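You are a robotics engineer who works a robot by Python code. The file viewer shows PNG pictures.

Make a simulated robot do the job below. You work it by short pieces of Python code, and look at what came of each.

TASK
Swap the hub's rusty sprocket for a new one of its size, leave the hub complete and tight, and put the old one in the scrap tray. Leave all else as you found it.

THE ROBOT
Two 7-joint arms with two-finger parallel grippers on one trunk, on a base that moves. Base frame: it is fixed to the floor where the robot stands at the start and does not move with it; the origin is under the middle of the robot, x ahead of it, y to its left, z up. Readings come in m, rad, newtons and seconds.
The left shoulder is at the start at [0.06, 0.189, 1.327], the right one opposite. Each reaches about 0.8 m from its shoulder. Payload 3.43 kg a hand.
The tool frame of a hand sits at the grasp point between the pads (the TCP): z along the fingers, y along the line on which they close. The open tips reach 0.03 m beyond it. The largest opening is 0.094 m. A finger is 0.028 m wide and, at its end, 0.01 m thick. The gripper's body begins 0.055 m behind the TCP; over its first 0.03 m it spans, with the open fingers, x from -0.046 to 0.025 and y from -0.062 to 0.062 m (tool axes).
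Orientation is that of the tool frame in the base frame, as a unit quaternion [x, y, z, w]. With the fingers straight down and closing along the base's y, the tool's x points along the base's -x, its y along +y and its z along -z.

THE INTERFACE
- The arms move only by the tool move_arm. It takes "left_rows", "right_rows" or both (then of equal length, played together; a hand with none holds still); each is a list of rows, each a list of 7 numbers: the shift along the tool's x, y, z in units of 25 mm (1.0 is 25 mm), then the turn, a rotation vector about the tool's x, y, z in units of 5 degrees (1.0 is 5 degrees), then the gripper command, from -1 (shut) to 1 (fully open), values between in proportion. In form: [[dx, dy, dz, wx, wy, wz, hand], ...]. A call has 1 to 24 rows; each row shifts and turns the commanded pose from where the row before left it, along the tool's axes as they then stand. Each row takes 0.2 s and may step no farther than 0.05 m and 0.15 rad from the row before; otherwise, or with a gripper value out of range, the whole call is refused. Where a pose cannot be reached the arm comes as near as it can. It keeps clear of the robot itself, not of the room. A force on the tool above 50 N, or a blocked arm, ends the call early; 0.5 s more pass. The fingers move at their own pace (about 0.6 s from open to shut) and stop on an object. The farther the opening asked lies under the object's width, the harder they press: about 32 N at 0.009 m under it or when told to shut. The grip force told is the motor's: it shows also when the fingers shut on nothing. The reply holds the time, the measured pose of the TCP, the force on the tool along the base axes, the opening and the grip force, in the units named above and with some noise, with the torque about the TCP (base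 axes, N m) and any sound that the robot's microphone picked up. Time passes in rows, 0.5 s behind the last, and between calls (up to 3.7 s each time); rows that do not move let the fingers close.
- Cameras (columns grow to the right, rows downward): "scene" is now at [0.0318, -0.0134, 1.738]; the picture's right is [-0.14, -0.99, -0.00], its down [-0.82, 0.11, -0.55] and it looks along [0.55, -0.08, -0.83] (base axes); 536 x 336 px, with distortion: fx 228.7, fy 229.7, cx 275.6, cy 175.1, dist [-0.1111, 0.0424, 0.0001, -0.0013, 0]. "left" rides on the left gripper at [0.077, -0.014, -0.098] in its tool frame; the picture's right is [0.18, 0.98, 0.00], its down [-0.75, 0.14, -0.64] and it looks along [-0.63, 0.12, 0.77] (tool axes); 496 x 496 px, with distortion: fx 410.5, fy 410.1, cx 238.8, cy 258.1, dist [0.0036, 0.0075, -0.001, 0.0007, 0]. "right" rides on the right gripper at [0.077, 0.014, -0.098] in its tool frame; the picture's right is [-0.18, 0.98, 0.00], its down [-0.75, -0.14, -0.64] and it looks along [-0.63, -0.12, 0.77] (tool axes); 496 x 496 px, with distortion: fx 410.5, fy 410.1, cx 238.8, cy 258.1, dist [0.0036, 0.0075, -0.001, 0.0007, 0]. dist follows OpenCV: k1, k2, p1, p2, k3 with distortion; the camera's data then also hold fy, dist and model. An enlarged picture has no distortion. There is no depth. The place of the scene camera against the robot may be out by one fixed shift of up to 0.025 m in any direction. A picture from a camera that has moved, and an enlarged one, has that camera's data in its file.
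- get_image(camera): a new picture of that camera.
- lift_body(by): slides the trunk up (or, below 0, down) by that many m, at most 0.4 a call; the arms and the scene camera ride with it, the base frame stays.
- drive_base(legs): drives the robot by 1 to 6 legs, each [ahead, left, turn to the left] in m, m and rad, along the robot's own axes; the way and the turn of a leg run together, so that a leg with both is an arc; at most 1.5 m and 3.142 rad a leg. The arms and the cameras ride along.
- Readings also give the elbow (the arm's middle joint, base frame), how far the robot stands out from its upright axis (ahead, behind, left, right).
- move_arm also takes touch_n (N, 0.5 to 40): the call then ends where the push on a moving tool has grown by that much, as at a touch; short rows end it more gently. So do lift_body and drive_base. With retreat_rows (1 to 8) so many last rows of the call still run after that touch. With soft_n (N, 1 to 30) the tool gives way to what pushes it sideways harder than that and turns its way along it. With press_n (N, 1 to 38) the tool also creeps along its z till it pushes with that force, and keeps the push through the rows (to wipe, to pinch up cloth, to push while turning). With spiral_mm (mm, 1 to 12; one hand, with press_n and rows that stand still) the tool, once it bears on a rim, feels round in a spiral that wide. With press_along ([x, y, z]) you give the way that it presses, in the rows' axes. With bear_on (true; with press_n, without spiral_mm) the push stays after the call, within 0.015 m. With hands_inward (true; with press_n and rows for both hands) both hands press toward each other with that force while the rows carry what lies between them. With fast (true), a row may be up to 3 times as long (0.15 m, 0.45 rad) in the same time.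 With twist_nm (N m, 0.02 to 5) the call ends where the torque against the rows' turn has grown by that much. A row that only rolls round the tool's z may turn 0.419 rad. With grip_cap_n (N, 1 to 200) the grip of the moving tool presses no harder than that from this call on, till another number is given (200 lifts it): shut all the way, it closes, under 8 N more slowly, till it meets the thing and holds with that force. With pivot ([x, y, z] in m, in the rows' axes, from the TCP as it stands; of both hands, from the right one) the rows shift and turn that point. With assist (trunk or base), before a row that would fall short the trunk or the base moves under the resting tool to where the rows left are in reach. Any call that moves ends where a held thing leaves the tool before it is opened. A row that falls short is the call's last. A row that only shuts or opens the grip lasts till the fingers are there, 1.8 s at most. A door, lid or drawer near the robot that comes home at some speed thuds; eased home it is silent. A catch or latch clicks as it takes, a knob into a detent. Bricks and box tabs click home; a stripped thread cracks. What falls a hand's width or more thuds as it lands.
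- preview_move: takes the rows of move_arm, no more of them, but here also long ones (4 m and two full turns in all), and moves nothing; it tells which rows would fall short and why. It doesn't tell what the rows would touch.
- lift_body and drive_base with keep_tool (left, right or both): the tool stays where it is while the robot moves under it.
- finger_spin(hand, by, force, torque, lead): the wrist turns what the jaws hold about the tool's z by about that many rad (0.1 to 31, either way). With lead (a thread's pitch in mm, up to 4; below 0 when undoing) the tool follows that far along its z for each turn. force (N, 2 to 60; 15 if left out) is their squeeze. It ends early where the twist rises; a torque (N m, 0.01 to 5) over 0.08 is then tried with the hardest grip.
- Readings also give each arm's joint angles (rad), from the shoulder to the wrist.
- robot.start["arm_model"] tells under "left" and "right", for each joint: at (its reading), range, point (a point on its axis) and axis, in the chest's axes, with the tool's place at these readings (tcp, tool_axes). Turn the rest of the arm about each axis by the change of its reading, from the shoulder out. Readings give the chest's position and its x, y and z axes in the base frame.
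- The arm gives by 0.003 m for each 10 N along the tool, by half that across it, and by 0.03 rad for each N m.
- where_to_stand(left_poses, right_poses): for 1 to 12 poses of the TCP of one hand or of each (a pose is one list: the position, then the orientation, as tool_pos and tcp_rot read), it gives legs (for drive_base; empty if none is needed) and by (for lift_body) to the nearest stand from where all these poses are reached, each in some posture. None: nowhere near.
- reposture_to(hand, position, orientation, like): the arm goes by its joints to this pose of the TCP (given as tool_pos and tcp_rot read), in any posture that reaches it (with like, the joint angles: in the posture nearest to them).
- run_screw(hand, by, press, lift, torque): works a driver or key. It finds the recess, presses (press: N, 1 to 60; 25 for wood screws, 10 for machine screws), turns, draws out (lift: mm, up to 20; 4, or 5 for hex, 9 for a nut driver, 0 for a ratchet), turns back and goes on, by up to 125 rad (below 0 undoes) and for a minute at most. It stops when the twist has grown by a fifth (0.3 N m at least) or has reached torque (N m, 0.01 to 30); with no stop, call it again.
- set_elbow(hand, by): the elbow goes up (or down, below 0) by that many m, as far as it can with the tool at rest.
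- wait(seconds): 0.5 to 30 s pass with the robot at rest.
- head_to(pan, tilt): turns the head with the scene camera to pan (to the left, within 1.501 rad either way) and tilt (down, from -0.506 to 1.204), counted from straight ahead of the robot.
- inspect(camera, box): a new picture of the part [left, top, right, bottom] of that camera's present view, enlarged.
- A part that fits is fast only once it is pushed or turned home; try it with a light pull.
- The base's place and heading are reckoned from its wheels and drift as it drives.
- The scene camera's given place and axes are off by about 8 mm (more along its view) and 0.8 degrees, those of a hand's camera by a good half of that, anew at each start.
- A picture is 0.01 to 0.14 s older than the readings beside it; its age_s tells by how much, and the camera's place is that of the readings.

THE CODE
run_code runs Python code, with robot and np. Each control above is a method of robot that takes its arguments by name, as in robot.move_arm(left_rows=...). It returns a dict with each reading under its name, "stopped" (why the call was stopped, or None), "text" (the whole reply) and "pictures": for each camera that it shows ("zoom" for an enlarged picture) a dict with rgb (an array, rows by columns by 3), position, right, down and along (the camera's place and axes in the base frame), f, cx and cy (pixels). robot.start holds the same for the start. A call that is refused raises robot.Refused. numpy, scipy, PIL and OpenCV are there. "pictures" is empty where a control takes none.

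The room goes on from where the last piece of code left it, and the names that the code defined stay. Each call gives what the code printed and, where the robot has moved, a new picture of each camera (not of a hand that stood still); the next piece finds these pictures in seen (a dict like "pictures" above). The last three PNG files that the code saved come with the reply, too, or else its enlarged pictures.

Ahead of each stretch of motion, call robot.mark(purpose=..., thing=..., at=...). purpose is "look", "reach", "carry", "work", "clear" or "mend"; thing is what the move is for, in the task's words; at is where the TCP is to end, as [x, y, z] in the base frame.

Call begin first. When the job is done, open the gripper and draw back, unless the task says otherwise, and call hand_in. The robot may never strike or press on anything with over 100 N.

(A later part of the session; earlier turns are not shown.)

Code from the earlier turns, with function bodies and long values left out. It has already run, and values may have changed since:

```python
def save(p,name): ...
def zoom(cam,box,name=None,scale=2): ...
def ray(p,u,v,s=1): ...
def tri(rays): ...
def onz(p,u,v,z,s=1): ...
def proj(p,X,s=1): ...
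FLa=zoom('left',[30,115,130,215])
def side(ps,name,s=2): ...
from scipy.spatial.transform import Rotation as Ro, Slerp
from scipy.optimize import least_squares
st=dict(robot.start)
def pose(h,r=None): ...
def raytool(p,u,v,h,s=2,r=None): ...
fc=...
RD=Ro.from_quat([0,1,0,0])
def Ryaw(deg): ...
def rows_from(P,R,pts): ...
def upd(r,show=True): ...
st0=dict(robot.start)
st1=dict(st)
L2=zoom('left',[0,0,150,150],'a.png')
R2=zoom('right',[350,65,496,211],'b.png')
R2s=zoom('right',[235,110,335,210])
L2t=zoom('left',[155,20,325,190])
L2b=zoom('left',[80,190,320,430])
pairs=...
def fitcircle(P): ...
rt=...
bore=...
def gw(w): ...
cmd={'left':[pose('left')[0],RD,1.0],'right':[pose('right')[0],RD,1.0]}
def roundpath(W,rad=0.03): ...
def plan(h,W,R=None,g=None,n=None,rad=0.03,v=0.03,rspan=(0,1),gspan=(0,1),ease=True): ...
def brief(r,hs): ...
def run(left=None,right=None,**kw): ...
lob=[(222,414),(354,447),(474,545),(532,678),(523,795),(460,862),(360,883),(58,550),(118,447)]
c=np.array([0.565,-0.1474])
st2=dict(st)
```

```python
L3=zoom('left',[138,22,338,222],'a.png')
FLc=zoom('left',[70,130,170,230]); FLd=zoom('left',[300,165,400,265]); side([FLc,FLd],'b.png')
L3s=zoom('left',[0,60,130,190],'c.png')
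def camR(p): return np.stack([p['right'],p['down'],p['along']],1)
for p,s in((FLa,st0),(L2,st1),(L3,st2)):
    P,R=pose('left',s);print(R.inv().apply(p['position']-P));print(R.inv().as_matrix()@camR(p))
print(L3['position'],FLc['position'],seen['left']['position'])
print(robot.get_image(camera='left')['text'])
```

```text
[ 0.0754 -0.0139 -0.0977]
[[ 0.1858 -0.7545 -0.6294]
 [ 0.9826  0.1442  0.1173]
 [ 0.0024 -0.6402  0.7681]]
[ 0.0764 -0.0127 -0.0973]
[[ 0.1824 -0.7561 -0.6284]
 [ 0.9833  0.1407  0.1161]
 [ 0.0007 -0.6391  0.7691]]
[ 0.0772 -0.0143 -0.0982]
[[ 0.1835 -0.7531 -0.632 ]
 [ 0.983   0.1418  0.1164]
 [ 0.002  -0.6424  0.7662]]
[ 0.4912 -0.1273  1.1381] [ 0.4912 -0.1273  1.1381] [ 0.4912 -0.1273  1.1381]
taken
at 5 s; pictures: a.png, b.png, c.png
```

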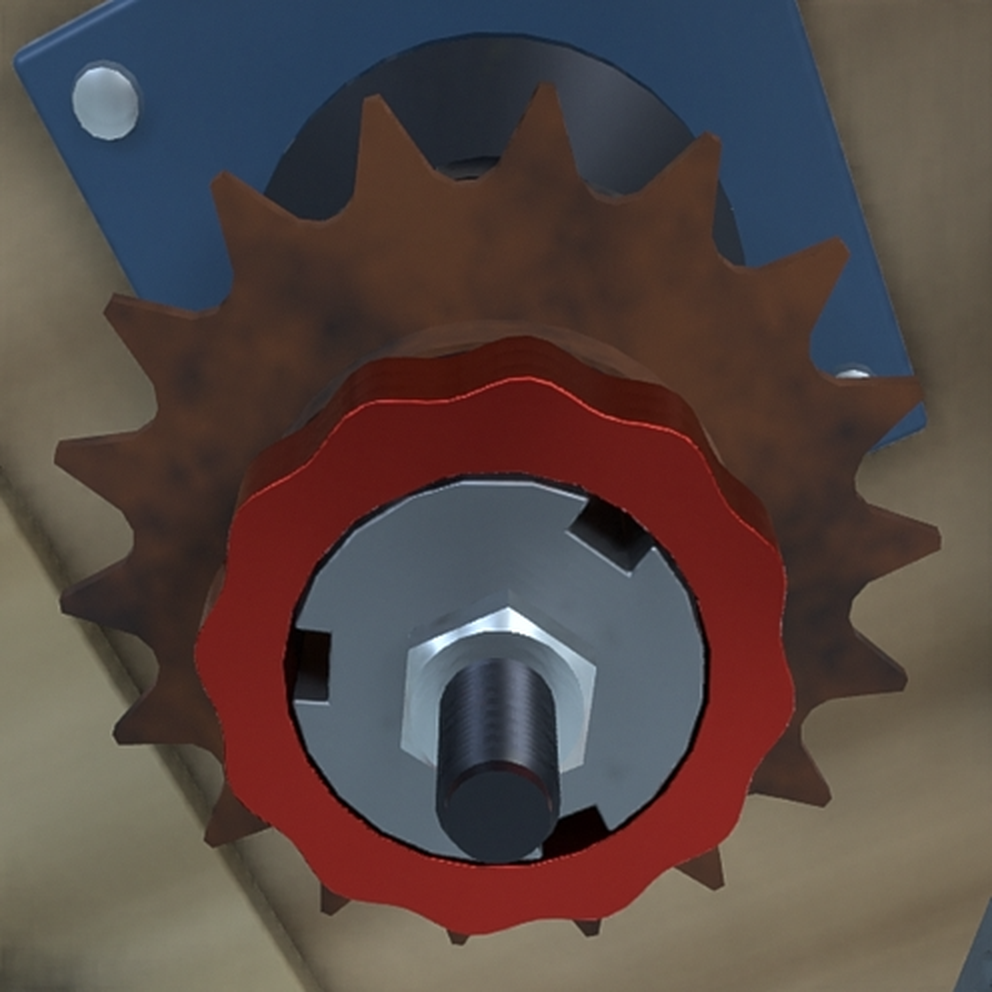

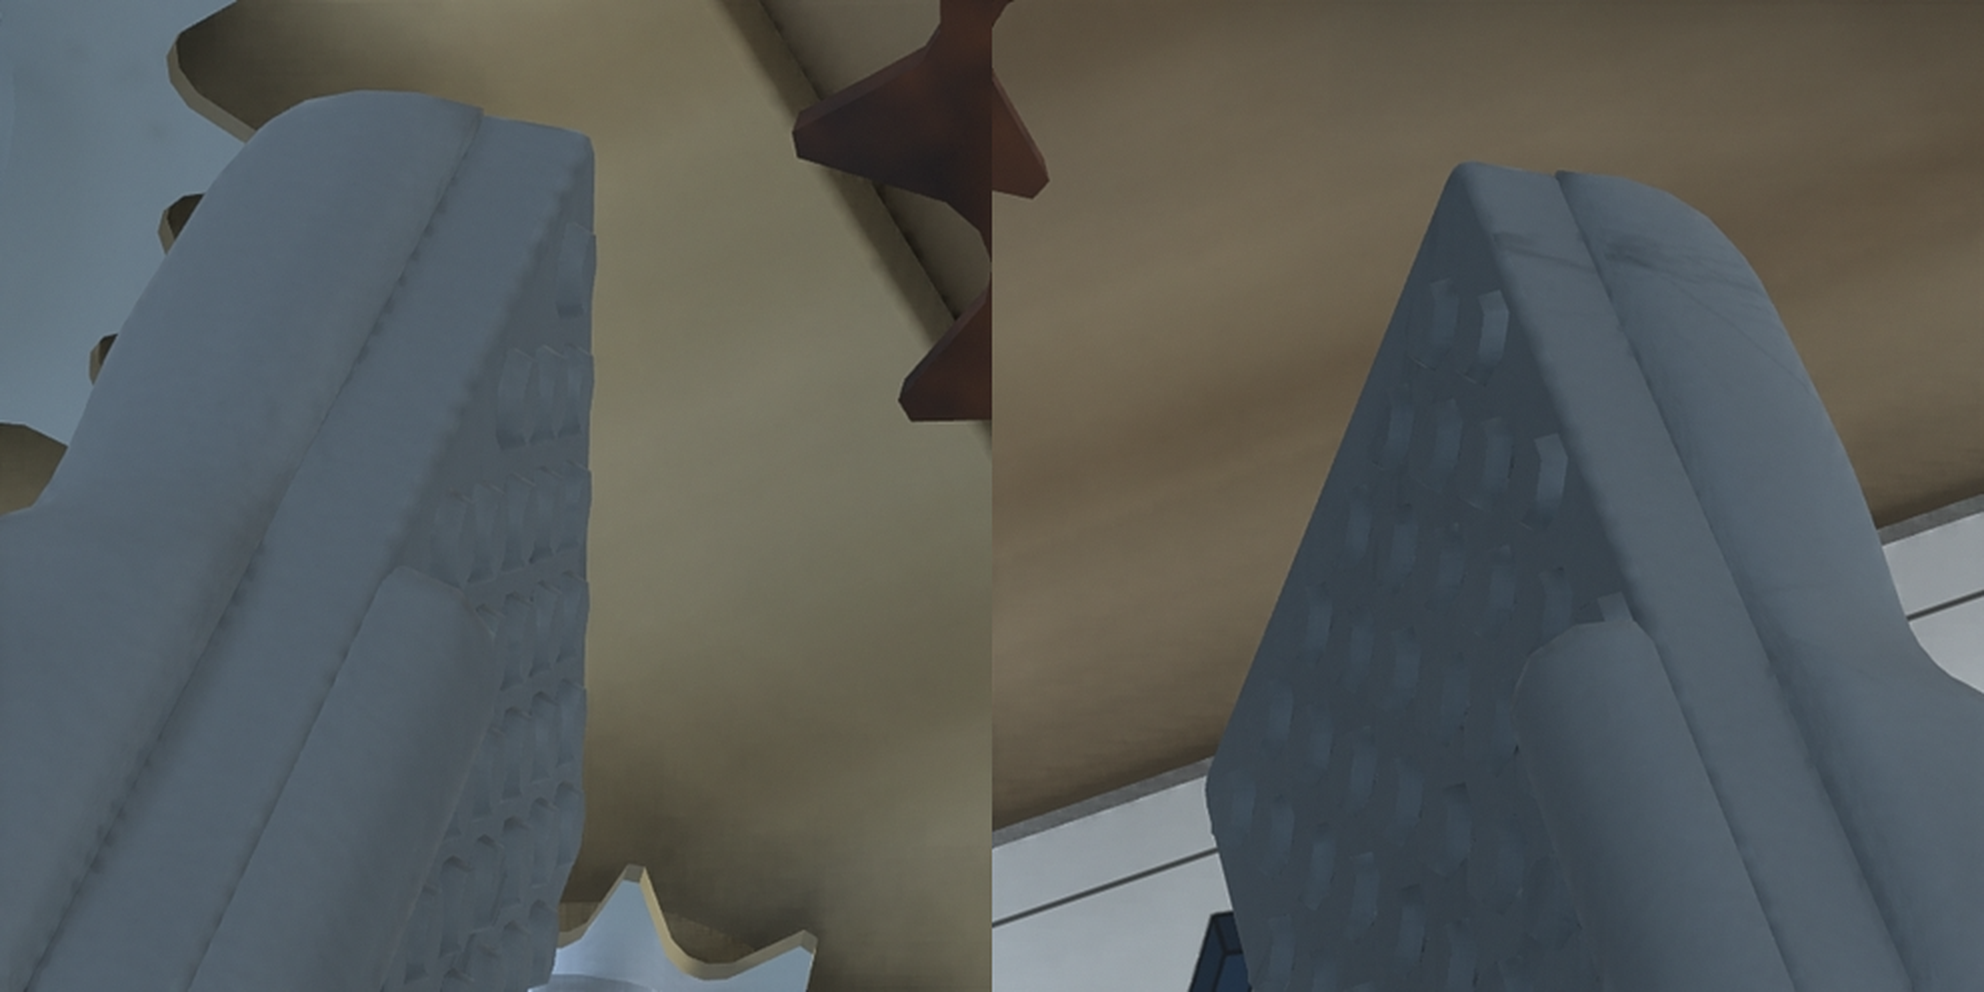

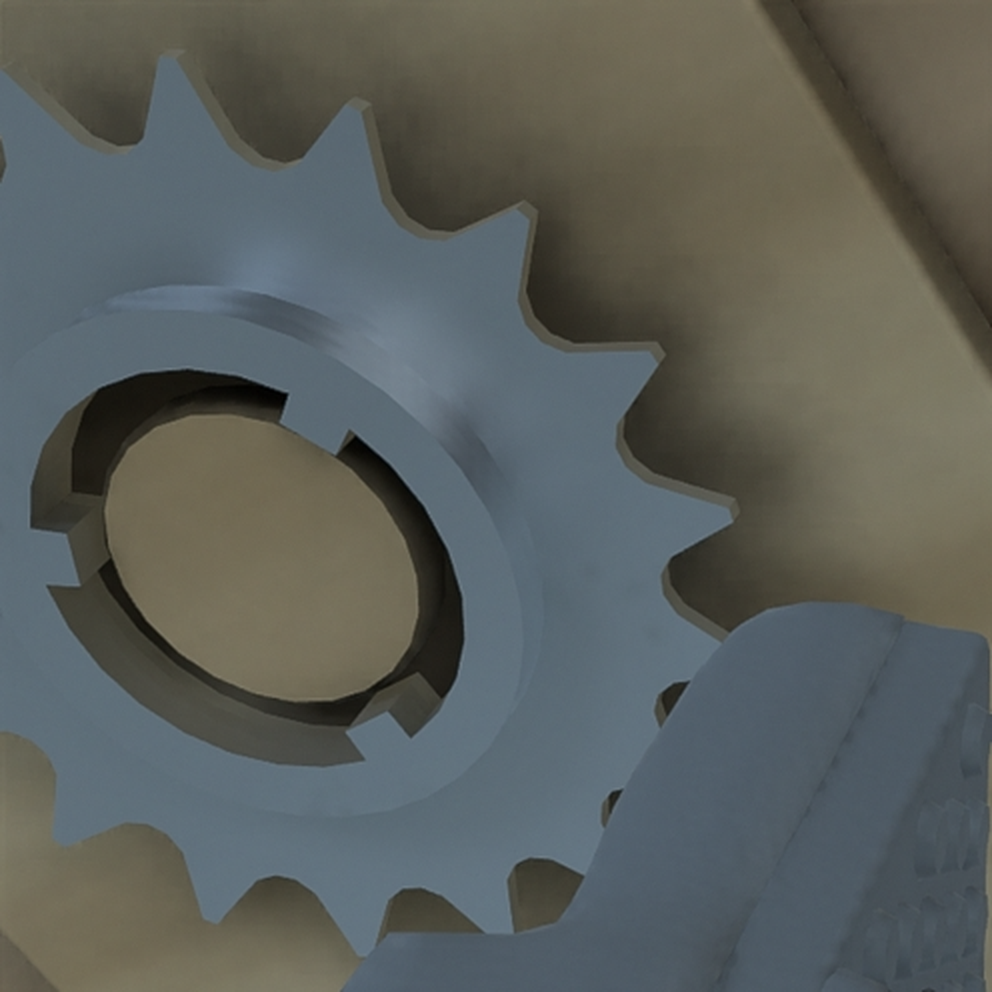

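```python
def orth(M):
    u,s,vt=np.linalg.svd(M);return u@vt
RC={'left':orth(np.array([[0.1842,-0.7545,-0.6300],[0.9829,0.1418,0.1178],[0.0005,-0.6408,0.7677]]))}
RC['right']=orth(np.diag([1,-1,1])@RC['left']@np.diag([-1,1,1]))
CAM={'left':np.array([0.0767,-0.0139,-0.0978]),'right':np.array([0.0767,0.0139,-0.0978])}
def toolpose(p,h):
    R=orth(camR(p))@RC[h].T;return np.array(p['position'])-R@CAM[h],R
def ncoord(p,u,v,s=2):
    o,d=ray(p,u,v,s);d=camR(p).T@d;return d[:2]/d[2]
obs=[] # (view,hand,name,xy)
views={}
def add(view,h,p,d,s=2):
    if view not in views: views[view]=toolpose(p,h)
    for k,uv in d.items(): obs.append((view,h,k,ncoord(p,*uv,s)))
fobs=[]
def addf(h,p,u,v,sx,sy,w): fobs.append((h,sx,sy,w,ncoord(p,u,v)))
for h in fc:
    for (p,u,v),(sx,sy) in zip(fc[h],[(1,-1),(-1,-1),(1,1),(-1,1)]): addf(h,p,u,v,sx,sy,0.094)
for (p,u,v),(sx,sy) in zip([(FLc,593,136),(FLc,578,862),(FLd,467,160),(FLd,211,785)],[(1,-1),(-1,-1),(1,1),(-1,1)]): addf('left',p,u,v,sx,sy,0.070)
# tooth index: angle = a0+20*i ; t2 is at 180 deg (i=9)
add('L2','left',L2,{'FR':(272,73),'FL':(815,80),('g',1,1):(371,571),('g',1,-1):(417,623),('g',2,-1):(172,569),('g',2,1):(161,619),('g',0,-1):(309,789),('g',0,1):(366,790),
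 ('t',12):(17,346),('t',11):(92,256),('t',10):(200,208),('t',9):(332,209),('t',8):(469,259),('t',7):(588,352),('t',6):(675,468),('t',5):(720,598),('t',4):(722,718),('t',3):(683,819),('t',2):(610,890),('t',14):(14,592),'axle':(222,735)})
add('R2','right',R2,{'FR':(127,345),'FL':(609,180),('g',1,1):(773,770),('g',1,-1):(797,797),('t',10):(543,525),('t',9):(659,490),('t',8):(769,490),('t',7):(862,526),('t',6):(920,590),('t',5):(938,678)})
add('L3','left',L3,{'FR':(104,103),('g',1,1):(567,531),('g',1,-1):(630,573),('g',2,-1):(331,632),('g',2,1):(329,702),('g',0,1):(597,805),
 ('t',9):(547,90),('t',10):(373,102),('t',11):(216,181),('t',12):(108,308),('t',13):(56,455),('t',14):(62,606),('t',15):(116,740),('t',16):(209,842),('t',17):(327,912),('t',0):(459,944),('t',1):(592,935),('t',2):(718,887),('t',3):(827,803),('t',4):(904,685),('t',5):(939,542),('t',6):(921,391),('t',7):(842,250),('t',8):(712,143),'axle':(497,815)})
add('R2','right',R2s,{('l',1,1):(556,415),('l',1,-1):(589,443),('l',2,-1):(354,485),('l',2,1):(346,524),('l',0,-1):(496,640),('l',0,1):(538,628),
 ('n',9):(561,154),('n',10):(431,155),('n',11):(305,198),('n',12):(202,282),('n',13):(137,389),('n',14):(115,503),('n',15):(136,613),('n',16):(195,709),('n',17):(285,777),('n',0):(395,811),('n',1):(513,809),('n',2):(627,773),('n',3):(726,704),('n',4):(798,609),('n',5):(834,498),('n',6):(826,383),('n',7):(774,278),('n',8):(684,197)})
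add('L3','left',L3s,{('l',1,1):(279,422),('l',1,-1):(338,455),('l',2,-1):(66,533),('l',2,1):(81,585),('l',0,-1):(346,732),('l',0,1):(391,711),('n',9):(168,57),('n',8):(353,106),('n',7):(521,211),('n',6):(655,356),('n',5):(731,516)})
def cyl(c,r,a,z): a=np.radians(a);return np.array([c[0]+r*np.cos(a),c[1]+r*np.sin(a),z])
par={'left':np.zeros(6),'right':np.zeros(6),'fin':np.array([0.0007,0.0138]),'hub':np.array([0.566,-0.148]),'t':np.array([0.0404,0.,0.957]),'g':np.array([0.0144,10.,12.,0.98]),'axle':np.array([1.0]),
 'FR':np.array([0.536,-0.189,0.86]),'FL':np.array([0.524,-0.118,0.86]),'new':np.array([0.562,-0.285,0.,0.872]),'l':np.array([0.015,10,9,0.878])}
def point(k,P):
    if k=='axle': return np.r_[P['hub'],P['axle']]
    if isinstance(k,str): return P[k]
    if k[0]=='t': return cyl(P['hub'],P['t'][0],P['t'][1]+20*k[1],P['t'][2])
    if k[0]=='g': return cyl(P['hub'],P['g'][0],P['g'][1]+120*k[1]+k[2]*P['g'][2],P['g'][3])
    if k[0]=='n': return cyl(P['new'],P['t'][0],P['new'][2]+20*k[1],P['new'][3])
    if k[0]=='l': return cyl(P['new'],P['l'][0],P['l'][1]+120*k[1]+k[2]*P['l'][2],P['l'][3])
def camt(h,P): return CAM[h]+P[h][:3],Ro.from_rotvec(P[h][3:]).as_matrix()@RC[h]
def BA(sp=0.0003,sr=0.001):
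    for v in views: par.setdefault('v'+v,np.zeros(6))
    keys=list(par);ix=np.cumsum([0]+[len(par[k]) for k in keys])
    un=lambda x:{k:x[ix[i]:ix[i+1]] for i,k in enumerate(keys)}
    def res(x):
        P=un(x);o=[];C={h:camt(h,P) for h in('left','right')}
        V={v:(views[v][0]+P['v'+v][:3],Ro.from_rotvec(P['v'+v][3:]).as_matrix()@views[v][1]) for v in views}
        for v,h,k,xy in obs:
            X=C[h][1].T@(V[v][1].T@(point(k,P)-V[v][0])-C[h][0]);o+=list((X[:2]/X[2]-xy)/0.0007)
        for h,sx,sy,w,xy in fobs:
            X=C[h][1].T@(np.array([sx*P['fin'][1],sy*(w/2+P['fin'][0]),0.03])-C[h][0]);o+=list((X[:2]/X[2]-xy)/0.001)
        for h in C: o+=list(P[h][:3]/0.004)+list(P[h][3:]/0.008)
        for v in views: o+=list(P['v'+v][:3]/sp)+list(P['v'+v][3:]/sr)
        o+=[(P['fin'][0]-0.0005)/0.0007,(P['fin'][1]-0.0138)/0.0004]
        return np.array(o)
    s=least_squares(res,np.concatenate([par[k] for k in keys]),loss='soft_l1',f_scale=2,x_scale='jac')
    sd=un(np.sqrt(np.diag(np.linalg.pinv(s.jac.T@s.jac))));par.update(un(s.x))
    print('rms',np.sqrt(np.mean(s.fun**2)),'max',np.abs(s.fun).max())
    for k in keys: print(k,par[k],'+-',sd[k])
BA()
for v in views: print(v,views[v][0],(Ro.from_matrix(views[v][1])*RD.inv()).as_euler('zyx',degrees=True))
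```

```text
rms 20.406489425304763 max 270.35502333472664
left [-0.0022  0.0008  0.0074 -0.0054 -0.0082 -0.0032] +- [0.0007 0.0004 0.0009 0.002  0.0037 0.0017]
right [-0.     -0.0002  0.0026 -0.001  -0.003  -0.0079] +- [0.0007 0.0006 0.0009 0.0033 0.0039 0.0025]
fin [0.0005 0.0137] +- [0.0003 0.0001]
hub [ 0.5601 -0.1497] +- [0.0016 0.001 ]
t [  0.0393 -17.4054   0.9574] +- [0.0002 0.2151 0.0013]
g [ 0.0137  6.6819 15.1374  0.9802] +- [0.0002 1.5156 1.4128 0.0013]
axle [1.0002] +- [0.0012]
FR [ 0.5321 -0.1902  0.8671] +- [0.0016 0.001  0.002 ]
FL [ 0.5309 -0.1129  0.8484] +- [0.0017 0.0011 0.002 ]
new [  0.5634  -0.2827 -18.8482   0.8771] +- [0.0017 0.0011 0.1862 0.0016]
l [ 0.0144 11.7796  9.3958  0.8822] +- [0.0001 0.3595 0.3153 0.0016]
vL2 [ 0.0282  0.0013 -0.0001  0.002  -0.0036 -0.2704] +- [0.0019 0.001  0.0003 0.0016 0.0028 0.0067]
vR2 [-0.      0.0001 -0.0002 -0.0004 -0.0001  0.0013] +- [0.0003 0.0003 0.0003 0.001  0.001  0.0013]
vL3 [-0.007  -0.0041  0.0004 -0.0008  0.0066  0.0375] +- [0.0013 0.001  0.0004 0.0011 0.0039 0.004 ]
L2 [ 0.5154 -0.016   1.1825] [0.0077 0.123  0.1924]
R2 [ 0.4295 -0.3085  1.1933] [ 0.1921  0.1632 -0.0023]
L3 [ 0.5661 -0.1466  1.0398] [-24.8671   0.298    0.2067]
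at 5 s; pictures: none, as the robot has not moved
```

```python
for i,(v,h,k,xy) in enumerate(obs):
    if not isinstance(k,str) and (k[0]=='n' or (k[0]=='t' and v=='L3')): obs[i]=(v,h,(k[0],k[1]-1),xy)
for v in views: par['v'+v]=np.zeros(6)
par['t'][1]=0;par['new'][2]=0
BA()
```

```text
rms 0.675409333497845 max 4.396406991285323
left [-0.0026  0.0015  0.0061 -0.0001 -0.0009 -0.0018] +- [0.0005 0.0003 0.0008 0.0014 0.0019 0.0013]
right [-0.0004  0.0006  0.0017  0.0005  0.0023 -0.0019] +- [0.0005 0.0003 0.0008 0.0019 0.0021 0.0014]
fin [0.0008 0.0137] +- [0.0003 0.0001]
hub [ 0.5681 -0.1456] +- [0.0008 0.0003]
t [0.0404 0.1103 0.9526] +- [0.0001 0.0853 0.0012]
g [ 0.0144 10.1425 12.6309  0.9747] +- [0.0001 0.2098 0.1926 0.0011]
axle [0.9966] +- [0.0011]
FR [ 0.5385 -0.1879  0.8541] +- [0.0009 0.0004 0.0016]
FL [ 0.526  -0.1163  0.8538] +- [0.0009 0.0004 0.0016]
new [ 0.5668 -0.2837  0.1733  0.8671] +- [0.0009 0.0005 0.1108 0.0014]
l [ 0.0149 10.1641  9.3796  0.873 ] +- [0.0001 0.2707 0.2608 0.0014]
vL2 [ 0.0004 -0.0001  0.0003 -0.001  -0.0004  0.0001] +- [0.0003 0.0003 0.0003 0.001  0.0009 0.0009]
vR2 [ 0.0002 -0.0001 -0.      0.0003 -0.     -0.0006] +- [0.0003 0.0003 0.0003 0.001  0.001  0.001 ]
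vL3 [-0.0008  0.0002 -0.0003  0.0007  0.0003  0.0005] +- [0.0004 0.0003 0.0003 0.001  0.0009 0.0009]
at 5 s; pictures: none, as the robot has not moved
```

```python
def vpose(v): return views[v][0]+par['v'+v][:3],Ro.from_rotvec(par['v'+v][3:])*Ro.from_matrix(views[v][1])
P,R=vpose('L3');cmd['left'][0]=P;cmd['left'][1]=R
HUB=par['hub'].copy()
robot.mark(purpose='reach',thing="hub's lockring",at=[float(HUB[0]),float(HUB[1]),0.996])
r=run(left=plan('left',[[*HUB,1.015],[*HUB,0.996]],R=Ryaw(-35),g=gw(0.060),n=6,rad=0.02))
L4=zoom('left',[128,70,348,290],'a.png')
S3=zoom('scene',[266,172,311,202],'b.png')
R3=zoom('right',[410,120,496,206],'c.png')
print(toolpose(L4,'left')[0])
```

```text
t 6.1 stopped: None
left pos [ 0.5689 -0.145   0.9974] cmd [ 0.5681 -0.1456  0.996 ] ypr [-34.8   -0.18   0.18] F [-0.2, 0.1, -0.7] T [-0.04, -0.01, 0.01] w 0.0607 gf 0.0 q [-0.609, 1.154, 0.127, 1.239, -0.005, 0.62, 0.005]
  > left joints allow a turn about the tool's z of: [2.967, -2.967]
  chest [0.1037, -0.0531, 1.3272]
[ 0.5681 -0.1449  0.9975]
at 6 s; pictures: scene, left, a.png, b.png, c.png
```

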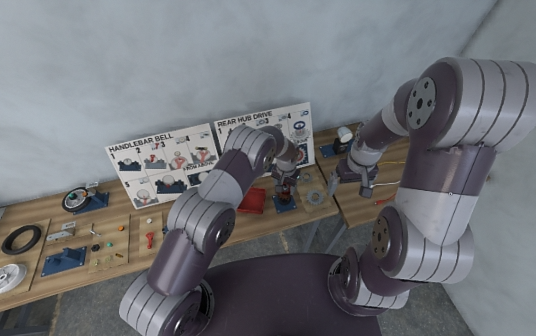

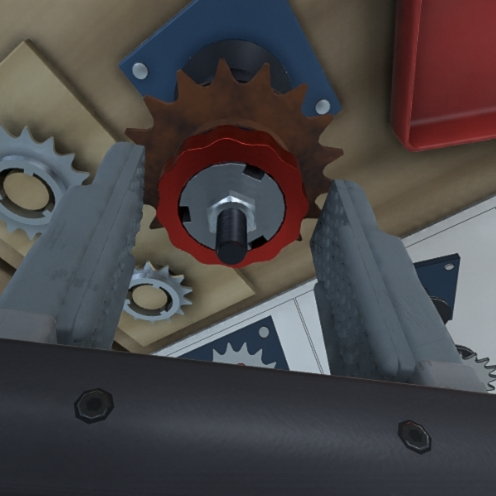

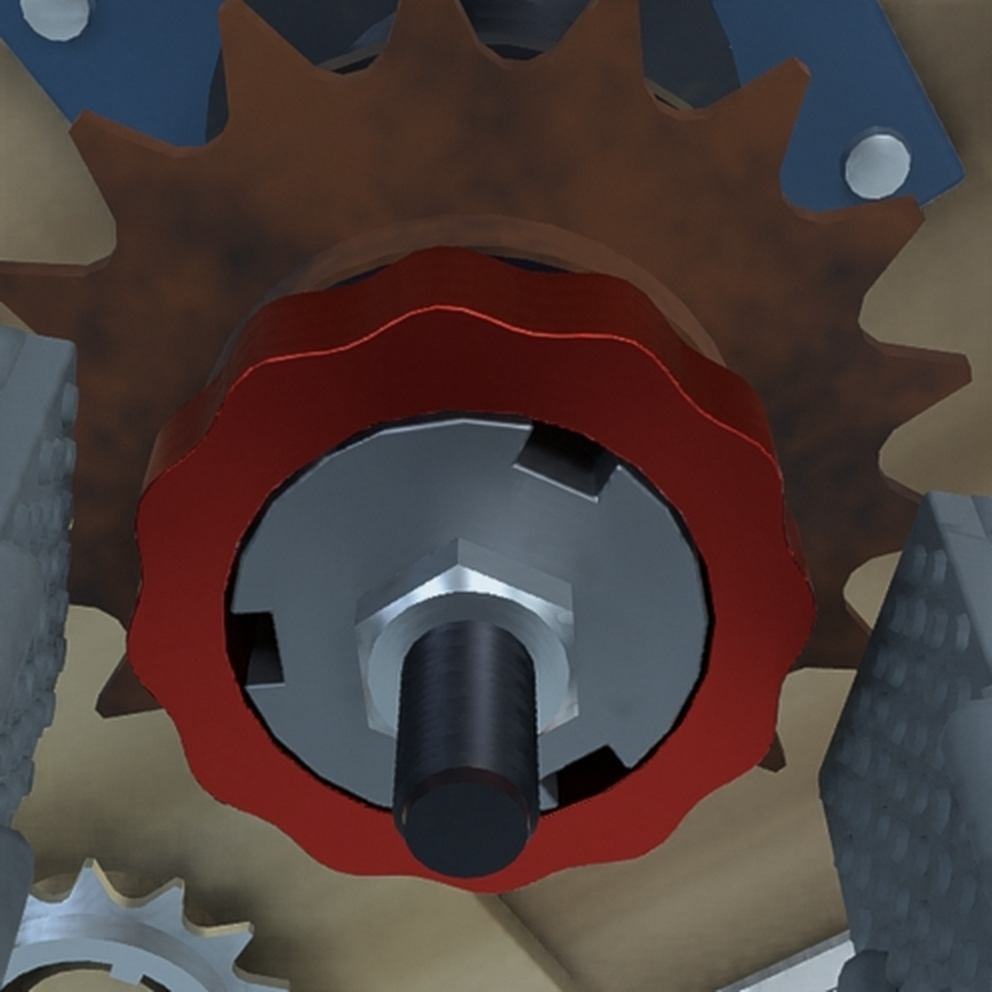

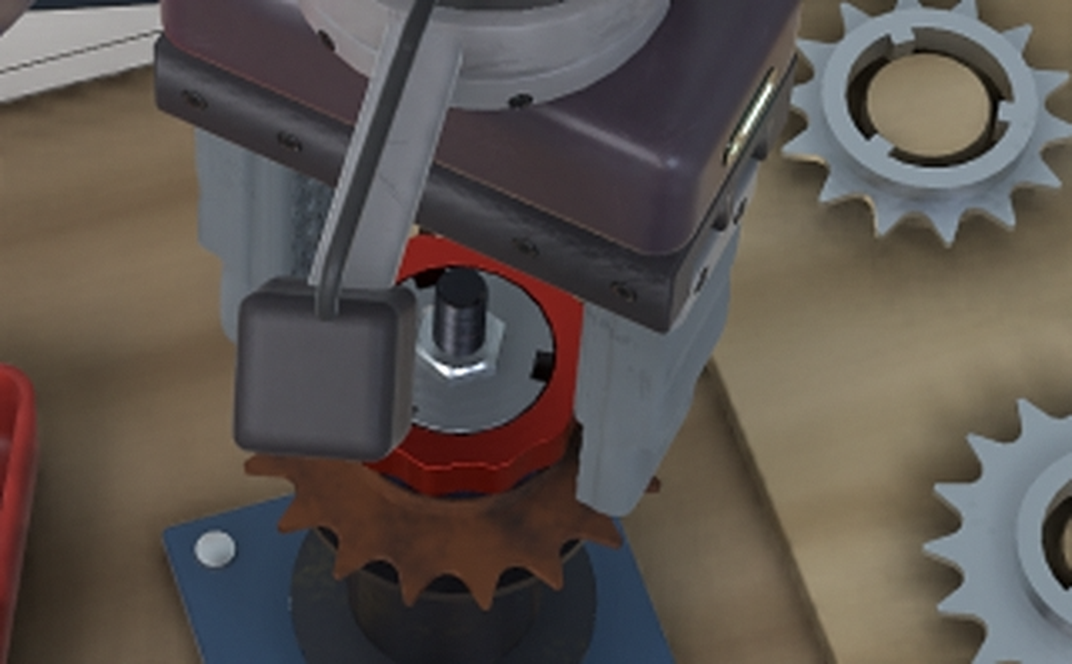

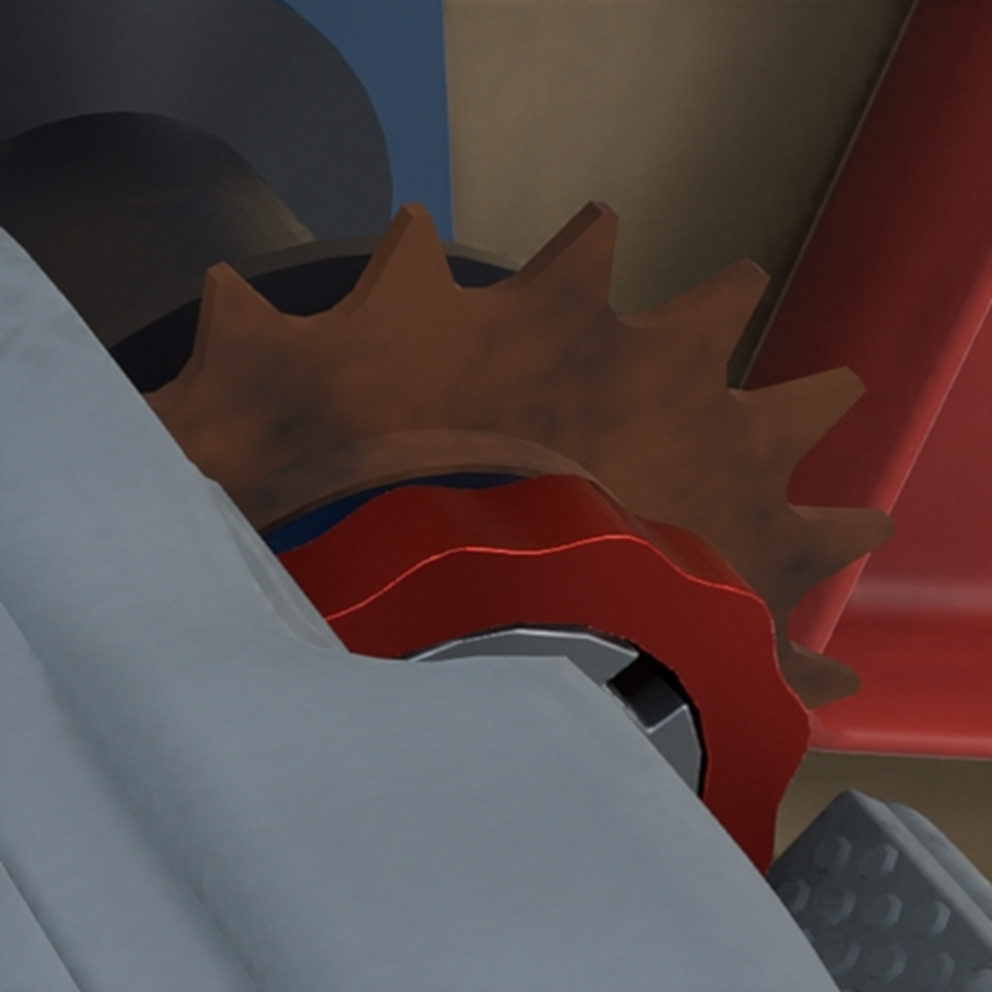

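```python
par['BL']=np.array([0.598,-0.104,0.854]);par['ring']=np.array([0.0255,10.,0.9747,0.9645])
_point=point
def point(k,P):
    if not isinstance(k,str):
        if k[0]=='rt': return cyl(P['hub'],P['ring'][0],P['ring'][1]+30*k[1],P['ring'][2])
        if k[0]=='rb': return cyl(P['hub'],P['ring'][0],P['ring'][1]+30*k[1],P['ring'][3])
        if k[0]=='f':
            v=k[1];return views[v][0]+P['v'+v][:3]+Ro.from_rotvec(P['v'+v][3:]).as_matrix()@views[v][1]@np.array([k[2]*P['fin'][1],k[3]*(k[4]/2+P['fin'][0]),0.03])
    return _point(k,P)
add('L4','left',L4,{'BL':(877,167),('g',1,1):(514,465),('g',1,-1):(596,500),('g',2,-1):(274,612),('g',2,1):(285,684),('g',0,1):(608,743),('t',10):(77,127),('t',6):(801,69),('t',5):(920,213),('t',4):(970,372),('t',13):(100,710),('t',1):(779,767),'axle':(466,829),
 ('rt',5):(441,307),('rb',5):(446,247),('rt',4):(633,340),('rt',6):(249,368),('rt',3):(772,456),('rt',7):(138,505),('rt',8):(129,652),('rt',9):(200,786),('rt',2):(811,605),('rt',11):(497,892)})
add('L2','left',L2,{'BL':(894,632),('rt',5):(354,447),('rt',6):(222,414)})
add('R2','right',R3,{('f','L4',1,1,0.060):(850,787),('rt',5):(466,548),('rt',4):(630,537),('rb',5):(408,487),('rb',4):(574,475),('g',1,1):(606,684),('g',1,-1):(647,733)})
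BA()
P,R=vpose('L4');print(P,(R*RD.inv()).as_euler('zyx',degrees=True),'ring centre in tool',R.inv().apply(np.r_[par['hub'],par['ring'][2]]-P))
```

```text
rms 8.348906828253147 max 91.87639082476224
left [-0.0023  0.0012  0.0052 -0.0009  0.0005 -0.0029] +- [0.0004 0.0002 0.0005 0.0011 0.0015 0.0012]
right [ 0.0002  0.0003  0.001  -0.0011  0.0012 -0.0038] +- [0.0004 0.0003 0.0006 0.0017 0.0018 0.0013]
fin [0.001  0.0138] +- [0.0002 0.0001]
hub [ 0.567  -0.1453] +- [0.0004 0.0002]
t [0.0403 0.1665 0.9544] +- [0.0001 0.0809 0.0006]
g [ 0.0143 10.1927 12.6902  0.9765] +- [0.     0.1565 0.1365 0.0006]
axle [0.9985] +- [0.0006]
FR [ 0.5373 -0.1872  0.8567] +- [0.0005 0.0003 0.001 ]
FL [ 0.5247 -0.1159  0.8565] +- [0.0005 0.0003 0.001 ]
new [ 0.5658 -0.2827  0.2744  0.8695] +- [0.0005 0.0004 0.1088 0.0007]
l [ 0.0149 10.2553  9.3819  0.8752] +- [0.0001 0.2705 0.2614 0.0007]
vL2 [ 0.0004 -0.0001  0.0004 -0.0014 -0.0003 -0.0002] +- [0.0003 0.0003 0.0003 0.0011 0.0009 0.0009]
vR2 [ 0.0001  0.0002 -0.      0.0003 -0.     -0.0002] +- [0.0003 0.0003 0.0003 0.001  0.001  0.0009]
vL3 [-0.0011  0.0003  0.0001  0.0005  0.0004  0.0005] +- [0.0003 0.0002 0.0002 0.0009 0.0009 0.0008]
BL [ 0.5963 -0.1036  0.8553] +- [0.0008 0.0003 0.0018]
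ring [ 0.025  10.4421  0.976   0.9657] +- [0.0001 0.1345 0.0006 0.0008]
vL4 [ 0.0001 -0.0003 -0.0006  0.0002 -0.0003  0.0003] +- [0.0003 0.0002 0.0003 0.0009 0.0009 0.0009]
[ 0.5683 -0.1452  0.997 ] [-34.9004  -0.132    0.0352] ring centre in tool [ 0.001  -0.0009  0.021 ]
at 6 s; pictures: none, as the robot has not moved
```

```python
def pred(v,h,k):
    P,R=vpose(v);c,Rc=camt(h,par);X=Rc.T@(R.inv().apply(point(k,par)-P)-c);return X[:2]/X[2]
def relabel():
    for i,(v,h,k,xy) in enumerate(obs):
        e=np.linalg.norm(pred(v,h,k)-xy)
        if e>0.003:
            print(v,k,round(e,4))
            if not isinstance(k,str) and k[0] in('t','n','rt','rb'):
                j=min(range(18),key=lambda j:np.linalg.norm(pred(v,h,(k[0],j))-xy));obs[i]=(v,h,(k[0],j),xy);print(' ->',j)
relabel();BA(sp=0.0004)
P,R=vpose('L4');print(P,(R*RD.inv()).as_euler('zyx',degrees=True),'ring centre in tool',R.inv().apply(np.r_[par['hub'],par['ring'][2]]-P))
```

```text
L4 ('t', 13) 0.079
 -> 14
L4 ('rt', 5) 0.0036
 -> 5
L4 ('rb', 5) 0.0047
 -> 5
L4 ('rt', 9) 0.0035
 -> 9
R2 ('rt', 5) 0.0347
 -> 6
R2 ('rt', 4) 0.0302
 -> 5
R2 ('rb', 5) 0.0347
 -> 6
R2 ('rb', 4) 0.029
 -> 5
R2 ('g', 1, -1) 0.0031
rms 1.1144204206296693 max 5.6697768488834575
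left [-0.0023  0.0011  0.0048 -0.0015  0.002  -0.003 ] +- [0.0004 0.0002 0.0006 0.0011 0.0015 0.0013]
right [ 0.0003  0.0003  0.0007 -0.0016  0.0018 -0.0039] +- [0.0004 0.0003 0.0006 0.0018 0.002  0.0014]
fin [0.0011 0.0138] +- [0.0002 0.0001]
hub [ 0.5667 -0.1452] +- [0.0004 0.0003]
t [0.0403 0.1189 0.9548] +- [0.0001 0.0816 0.0006]
g [ 0.0142 10.2326 12.7011  0.9771] +- [0.     0.1597 0.1388 0.0006]
axle [0.9991] +- [0.0006]
FR [ 0.5369 -0.1871  0.8567] +- [0.0005 0.0004 0.001 ]
FL [ 0.5244 -0.1158  0.8564] +- [0.0005 0.0004 0.0011]
new [ 0.5653 -0.2825  0.2682  0.8696] +- [0.0005 0.0004 0.1102 0.0008]
l [ 0.0149 10.2434  9.3824  0.8753] +- [0.0001 0.2708 0.2615 0.0008]
vL2 [ 0.0006 -0.0002  0.0006 -0.0009 -0.0002 -0.0005] +- [0.0004 0.0003 0.0004 0.001  0.0009 0.0009]
vR2 [ 0.      0.0001 -0.0003  0.0003 -0.     -0.0002] +- [0.0004 0.0004 0.0004 0.001  0.001  0.0009]
vL3 [-0.0011  0.0003  0.0002  0.0002  0.0006  0.    ] +- [0.0003 0.0003 0.0003 0.0009 0.0009 0.0008]
BL [ 0.5957 -0.1033  0.8562] +- [0.0009 0.0004 0.0018]
ring [ 0.025  10.2849  0.9768  0.9674] +- [0.0001 0.1358 0.0006 0.0007]
vL4 [ 0.0001 -0.0003 -0.0005  0.0002 -0.0005  0.0013] +- [0.0003 0.0003 0.0003 0.0009 0.0009 0.001 ]
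[ 0.5683 -0.1451  0.997 ] [-34.8454  -0.1403   0.0362] ring centre in tool [ 0.0013 -0.001   0.0202]
at 6 s; pictures: none, as the robot has not moved
```

```python
cmd['left'][0]=P;cmd['left'][1]=R
HUB=np.array([0.5669,-0.1452])
robot.mark(purpose='reach',thing="hub's lockring",at=[float(HUB[0]),float(HUB[1]),0.9965])
r=run(left=plan('left',[[*HUB,0.9965]],R=Ryaw(-35),g=gw(0.040),n=3))
L5=zoom('left',[128,70,348,290],'a.png');print(toolpose(L5,'left')[0])
if np.linalg.norm(r['left_force'])<12:
    robot.mark(purpose='work',thing="hub's lockring",at=[float(HUB[0]),float(HUB[1]),0.998])
    r=upd(robot.finger_spin(hand='left',by=-3.1,force=30,torque=1.5,lead=-1.5),False);brief(r,['left'])
    L6=zoom('left',[128,70,348,290],'b.png');print(toolpose(L6,'left')[0])
    R4=zoom('right',[410,120,496,206],'c.png')
```

```text
t 6.7 stopped: None
left pos [ 0.5685 -0.1451  0.9983] cmd [ 0.5669 -0.1452  0.9965] ypr [-35.28  -0.01  -0.36] F [2.3, -0.3, 2.6] T [-0.07, 0.01, -0.03] w 0.0478 gf 25.4 q [-0.607, 1.15, 0.129, 1.243, 0.005, 0.613, -0.012]
  > left joints allow a turn about the tool's z of: [2.967, -2.967]
  chest [0.1038, -0.0531, 1.3272]
[ 0.5691 -0.1443  0.9968]
t 16.3 stopped: None
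left pos [ 0.5685 -0.1443  1.0004] cmd [ 0.5669 -0.1452  0.9965] ypr [22.84 -0.25 -0.07] F [-0.3, -0.8, 0.3] T [-0.04, 0.03, -0.02] w 0.0713 gf 0.1 q [-0.609, 1.108, 0.202, 1.204, -0.005, 0.618, 1.012]
  > left_mean force: [-0.53, -0.24, -1.16]
  > right_mean force: [-0.29, -0.18, 0.07]
  > fingers rolled: -3.107
  > strokes: 3
  chest [0.1036, -0.0531, 1.3272]
[ 0.5687 -0.1443  0.9997]
at 16 s; pictures: scene, left, a.png, b.png, c.png
```

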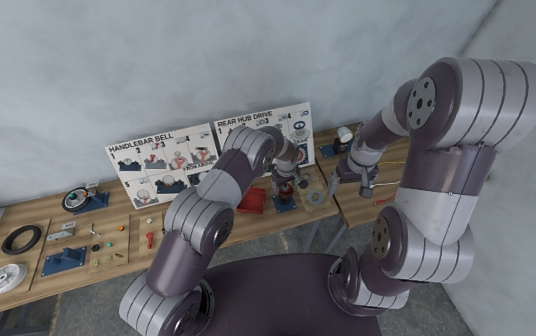

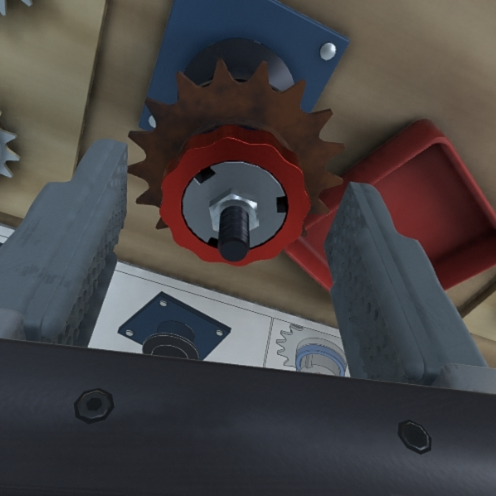

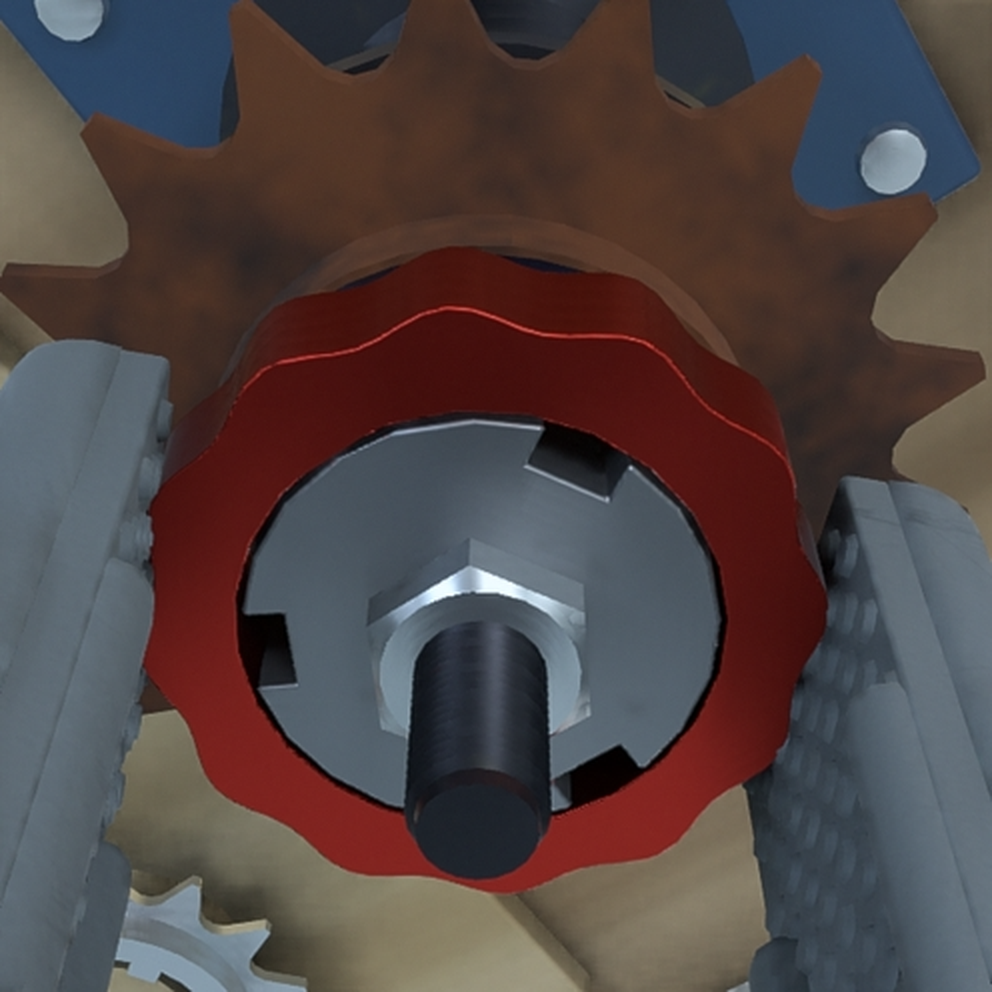

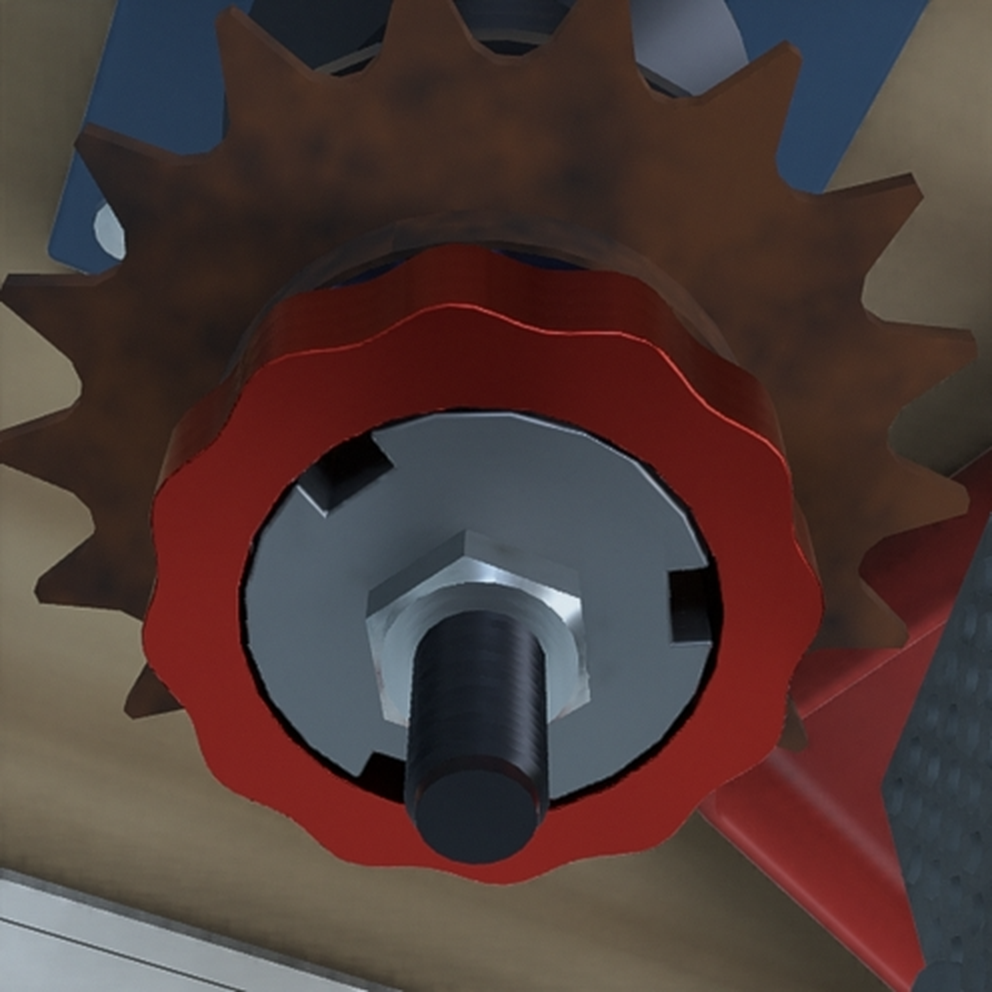

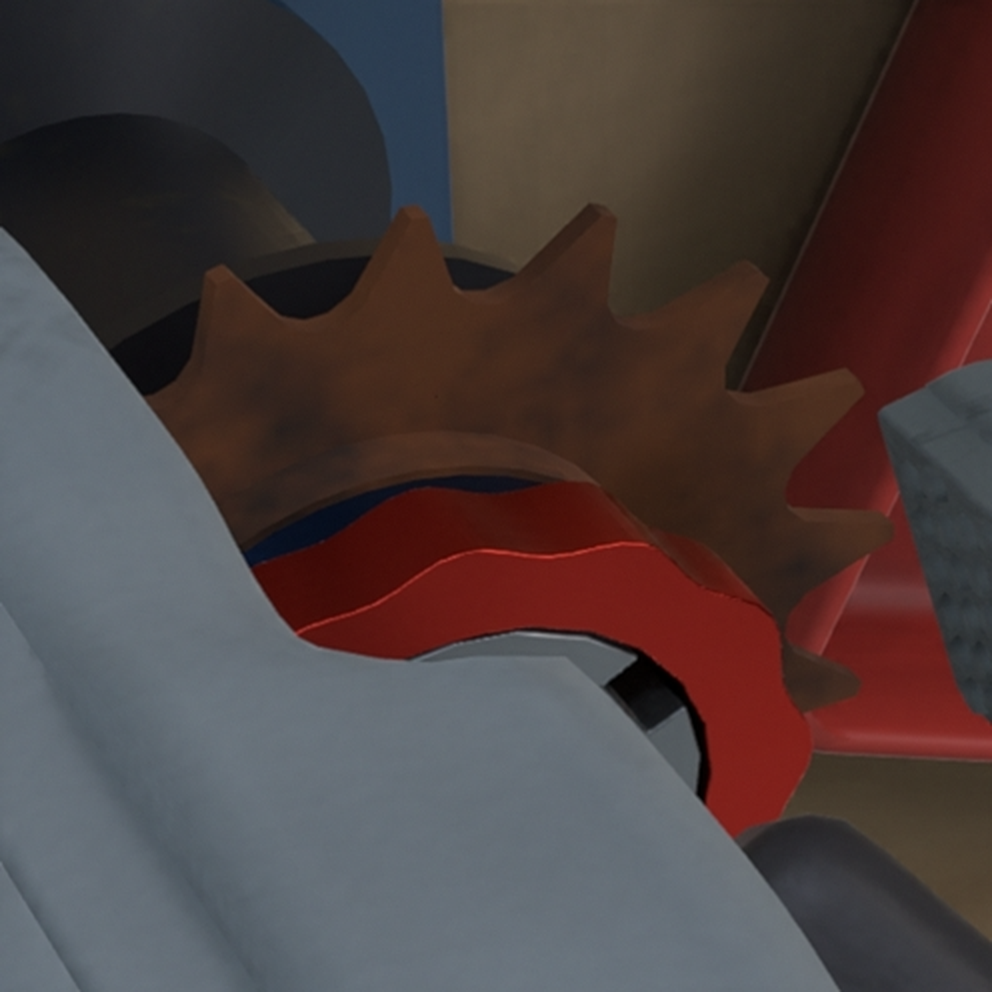

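```python
par['BR']=np.array([0.608,-0.175,0.856]);par['ring2']=np.array([0.025,8.,0.9772,0.968])
_point2=point
def point(k,P):
    if not isinstance(k,str):
        if k[0]=='rt2': return cyl(P['hub'],P['ring'][0],P['ring2'][1]+30*k[1],P['ring2'][2])
    return _point2(k,P)
add('L5','left',L5,{'BL':(893,161),'FR':(69,9),('g',1,1):(526,465),('g',1,-1):(608,500),('g',2,-1):(286,613),('g',2,1):(297,686),('g',0,1):(621,743),('t',11):(2,281),('t',10):(88,130),('t',6):(814,65),('t',5):(933,209),('t',4):(984,369),'axle':(479,831)})
add('L6','left',L6,{('g',2,-1):(396,465),('g',2,1):(325,515),('g',1,1):(669,571),('g',1,-1):(672,642),('g',0,-1):(372,752),('t',12):(226,18),('t',13):(80,139),('t',14):(2,292),('t',16):(36,596),('t',17):(129,712),('t',9):(793,54),('t',8):(918,189),('t',7):(976,347),('t',6):(968,502),('t',5):(905,641),'axle':(478,816)})
add('R2','right',R4,{('f','L6',1,1,0.0713):(879,409)})
relabel();BA(sp=0.0006,sr=0.002);relabel()
for v in('L4','L5','L6'):
    P,R=vpose(v);print(P,(R*RD.inv()).as_euler('zyx',degrees=True),'hub top in tool',R.inv().apply(np.r_[par['hub'],par['g'][3]]-P))
def vray(v,h,p,u,w,s=2):
    P,R=vpose(v);c,Rc=camt(h,par);d=R.apply(Rc@np.r_[ncoord(p,u,w,s),1]);return P+R.apply(c),d/np.linalg.norm(d)
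def vz(v,h,p,u,w,z,s=2):
    o,d=vray(v,h,p,u,w,s);return o+d*(z-o[2])/d[2]
for v,p,pts in(('L5',L5,[(452,308),(645,340),(260,370),(783,455),(824,603),(508,892),(211,788)]),('L6',L6,[(457,304),(640,337),(265,365),(778,452),(821,603),(503,883),(210,783),(154,505),(143,640)])):
    for z in(0.976,0.977,0.978): print(v,z,fitcircle([vz(v,'left',p,*q,z) for q in pts]))
```

```text
L4 ('rt', 5) 0.0032
 -> 5
L4 ('rb', 5) 0.004
 -> 5
L4 ('rt', 2) 0.0037
 -> 2
R2 ('rt', 6) 0.0032
 -> 6
R2 ('g', 1, -1) 0.0031
Traceback (most recent call last):
  File "code19", line 10, in <module>
    relabel();BA(sp=0.0006,sr=0.002);relabel()
    ~~~~~~~^^
  File "code17", line 5, in relabel
    e=np.linalg.norm(pred(v,h,k)-xy)
                     ~~~~^^^^^^^
  File "code17", line 2, in pred
    P,R=vpose(v);c,Rc=camt(h,par);X=Rc.T@(R.inv().apply(point(k,par)-P)-c);return X[:2]/X[2]
        ~~~~~^^^
  File "code15", line 1, in vpose
    def vpose(v): return views[v][0]+par['v'+v][:3],Ro.from_rotvec(par['v'+v][3:])*Ro.from_matrix(views[v][1])
                                     ~~~^^^^^^^
KeyError: 'vL5'
at 16 s; pictures: none, as the robot has not moved
```

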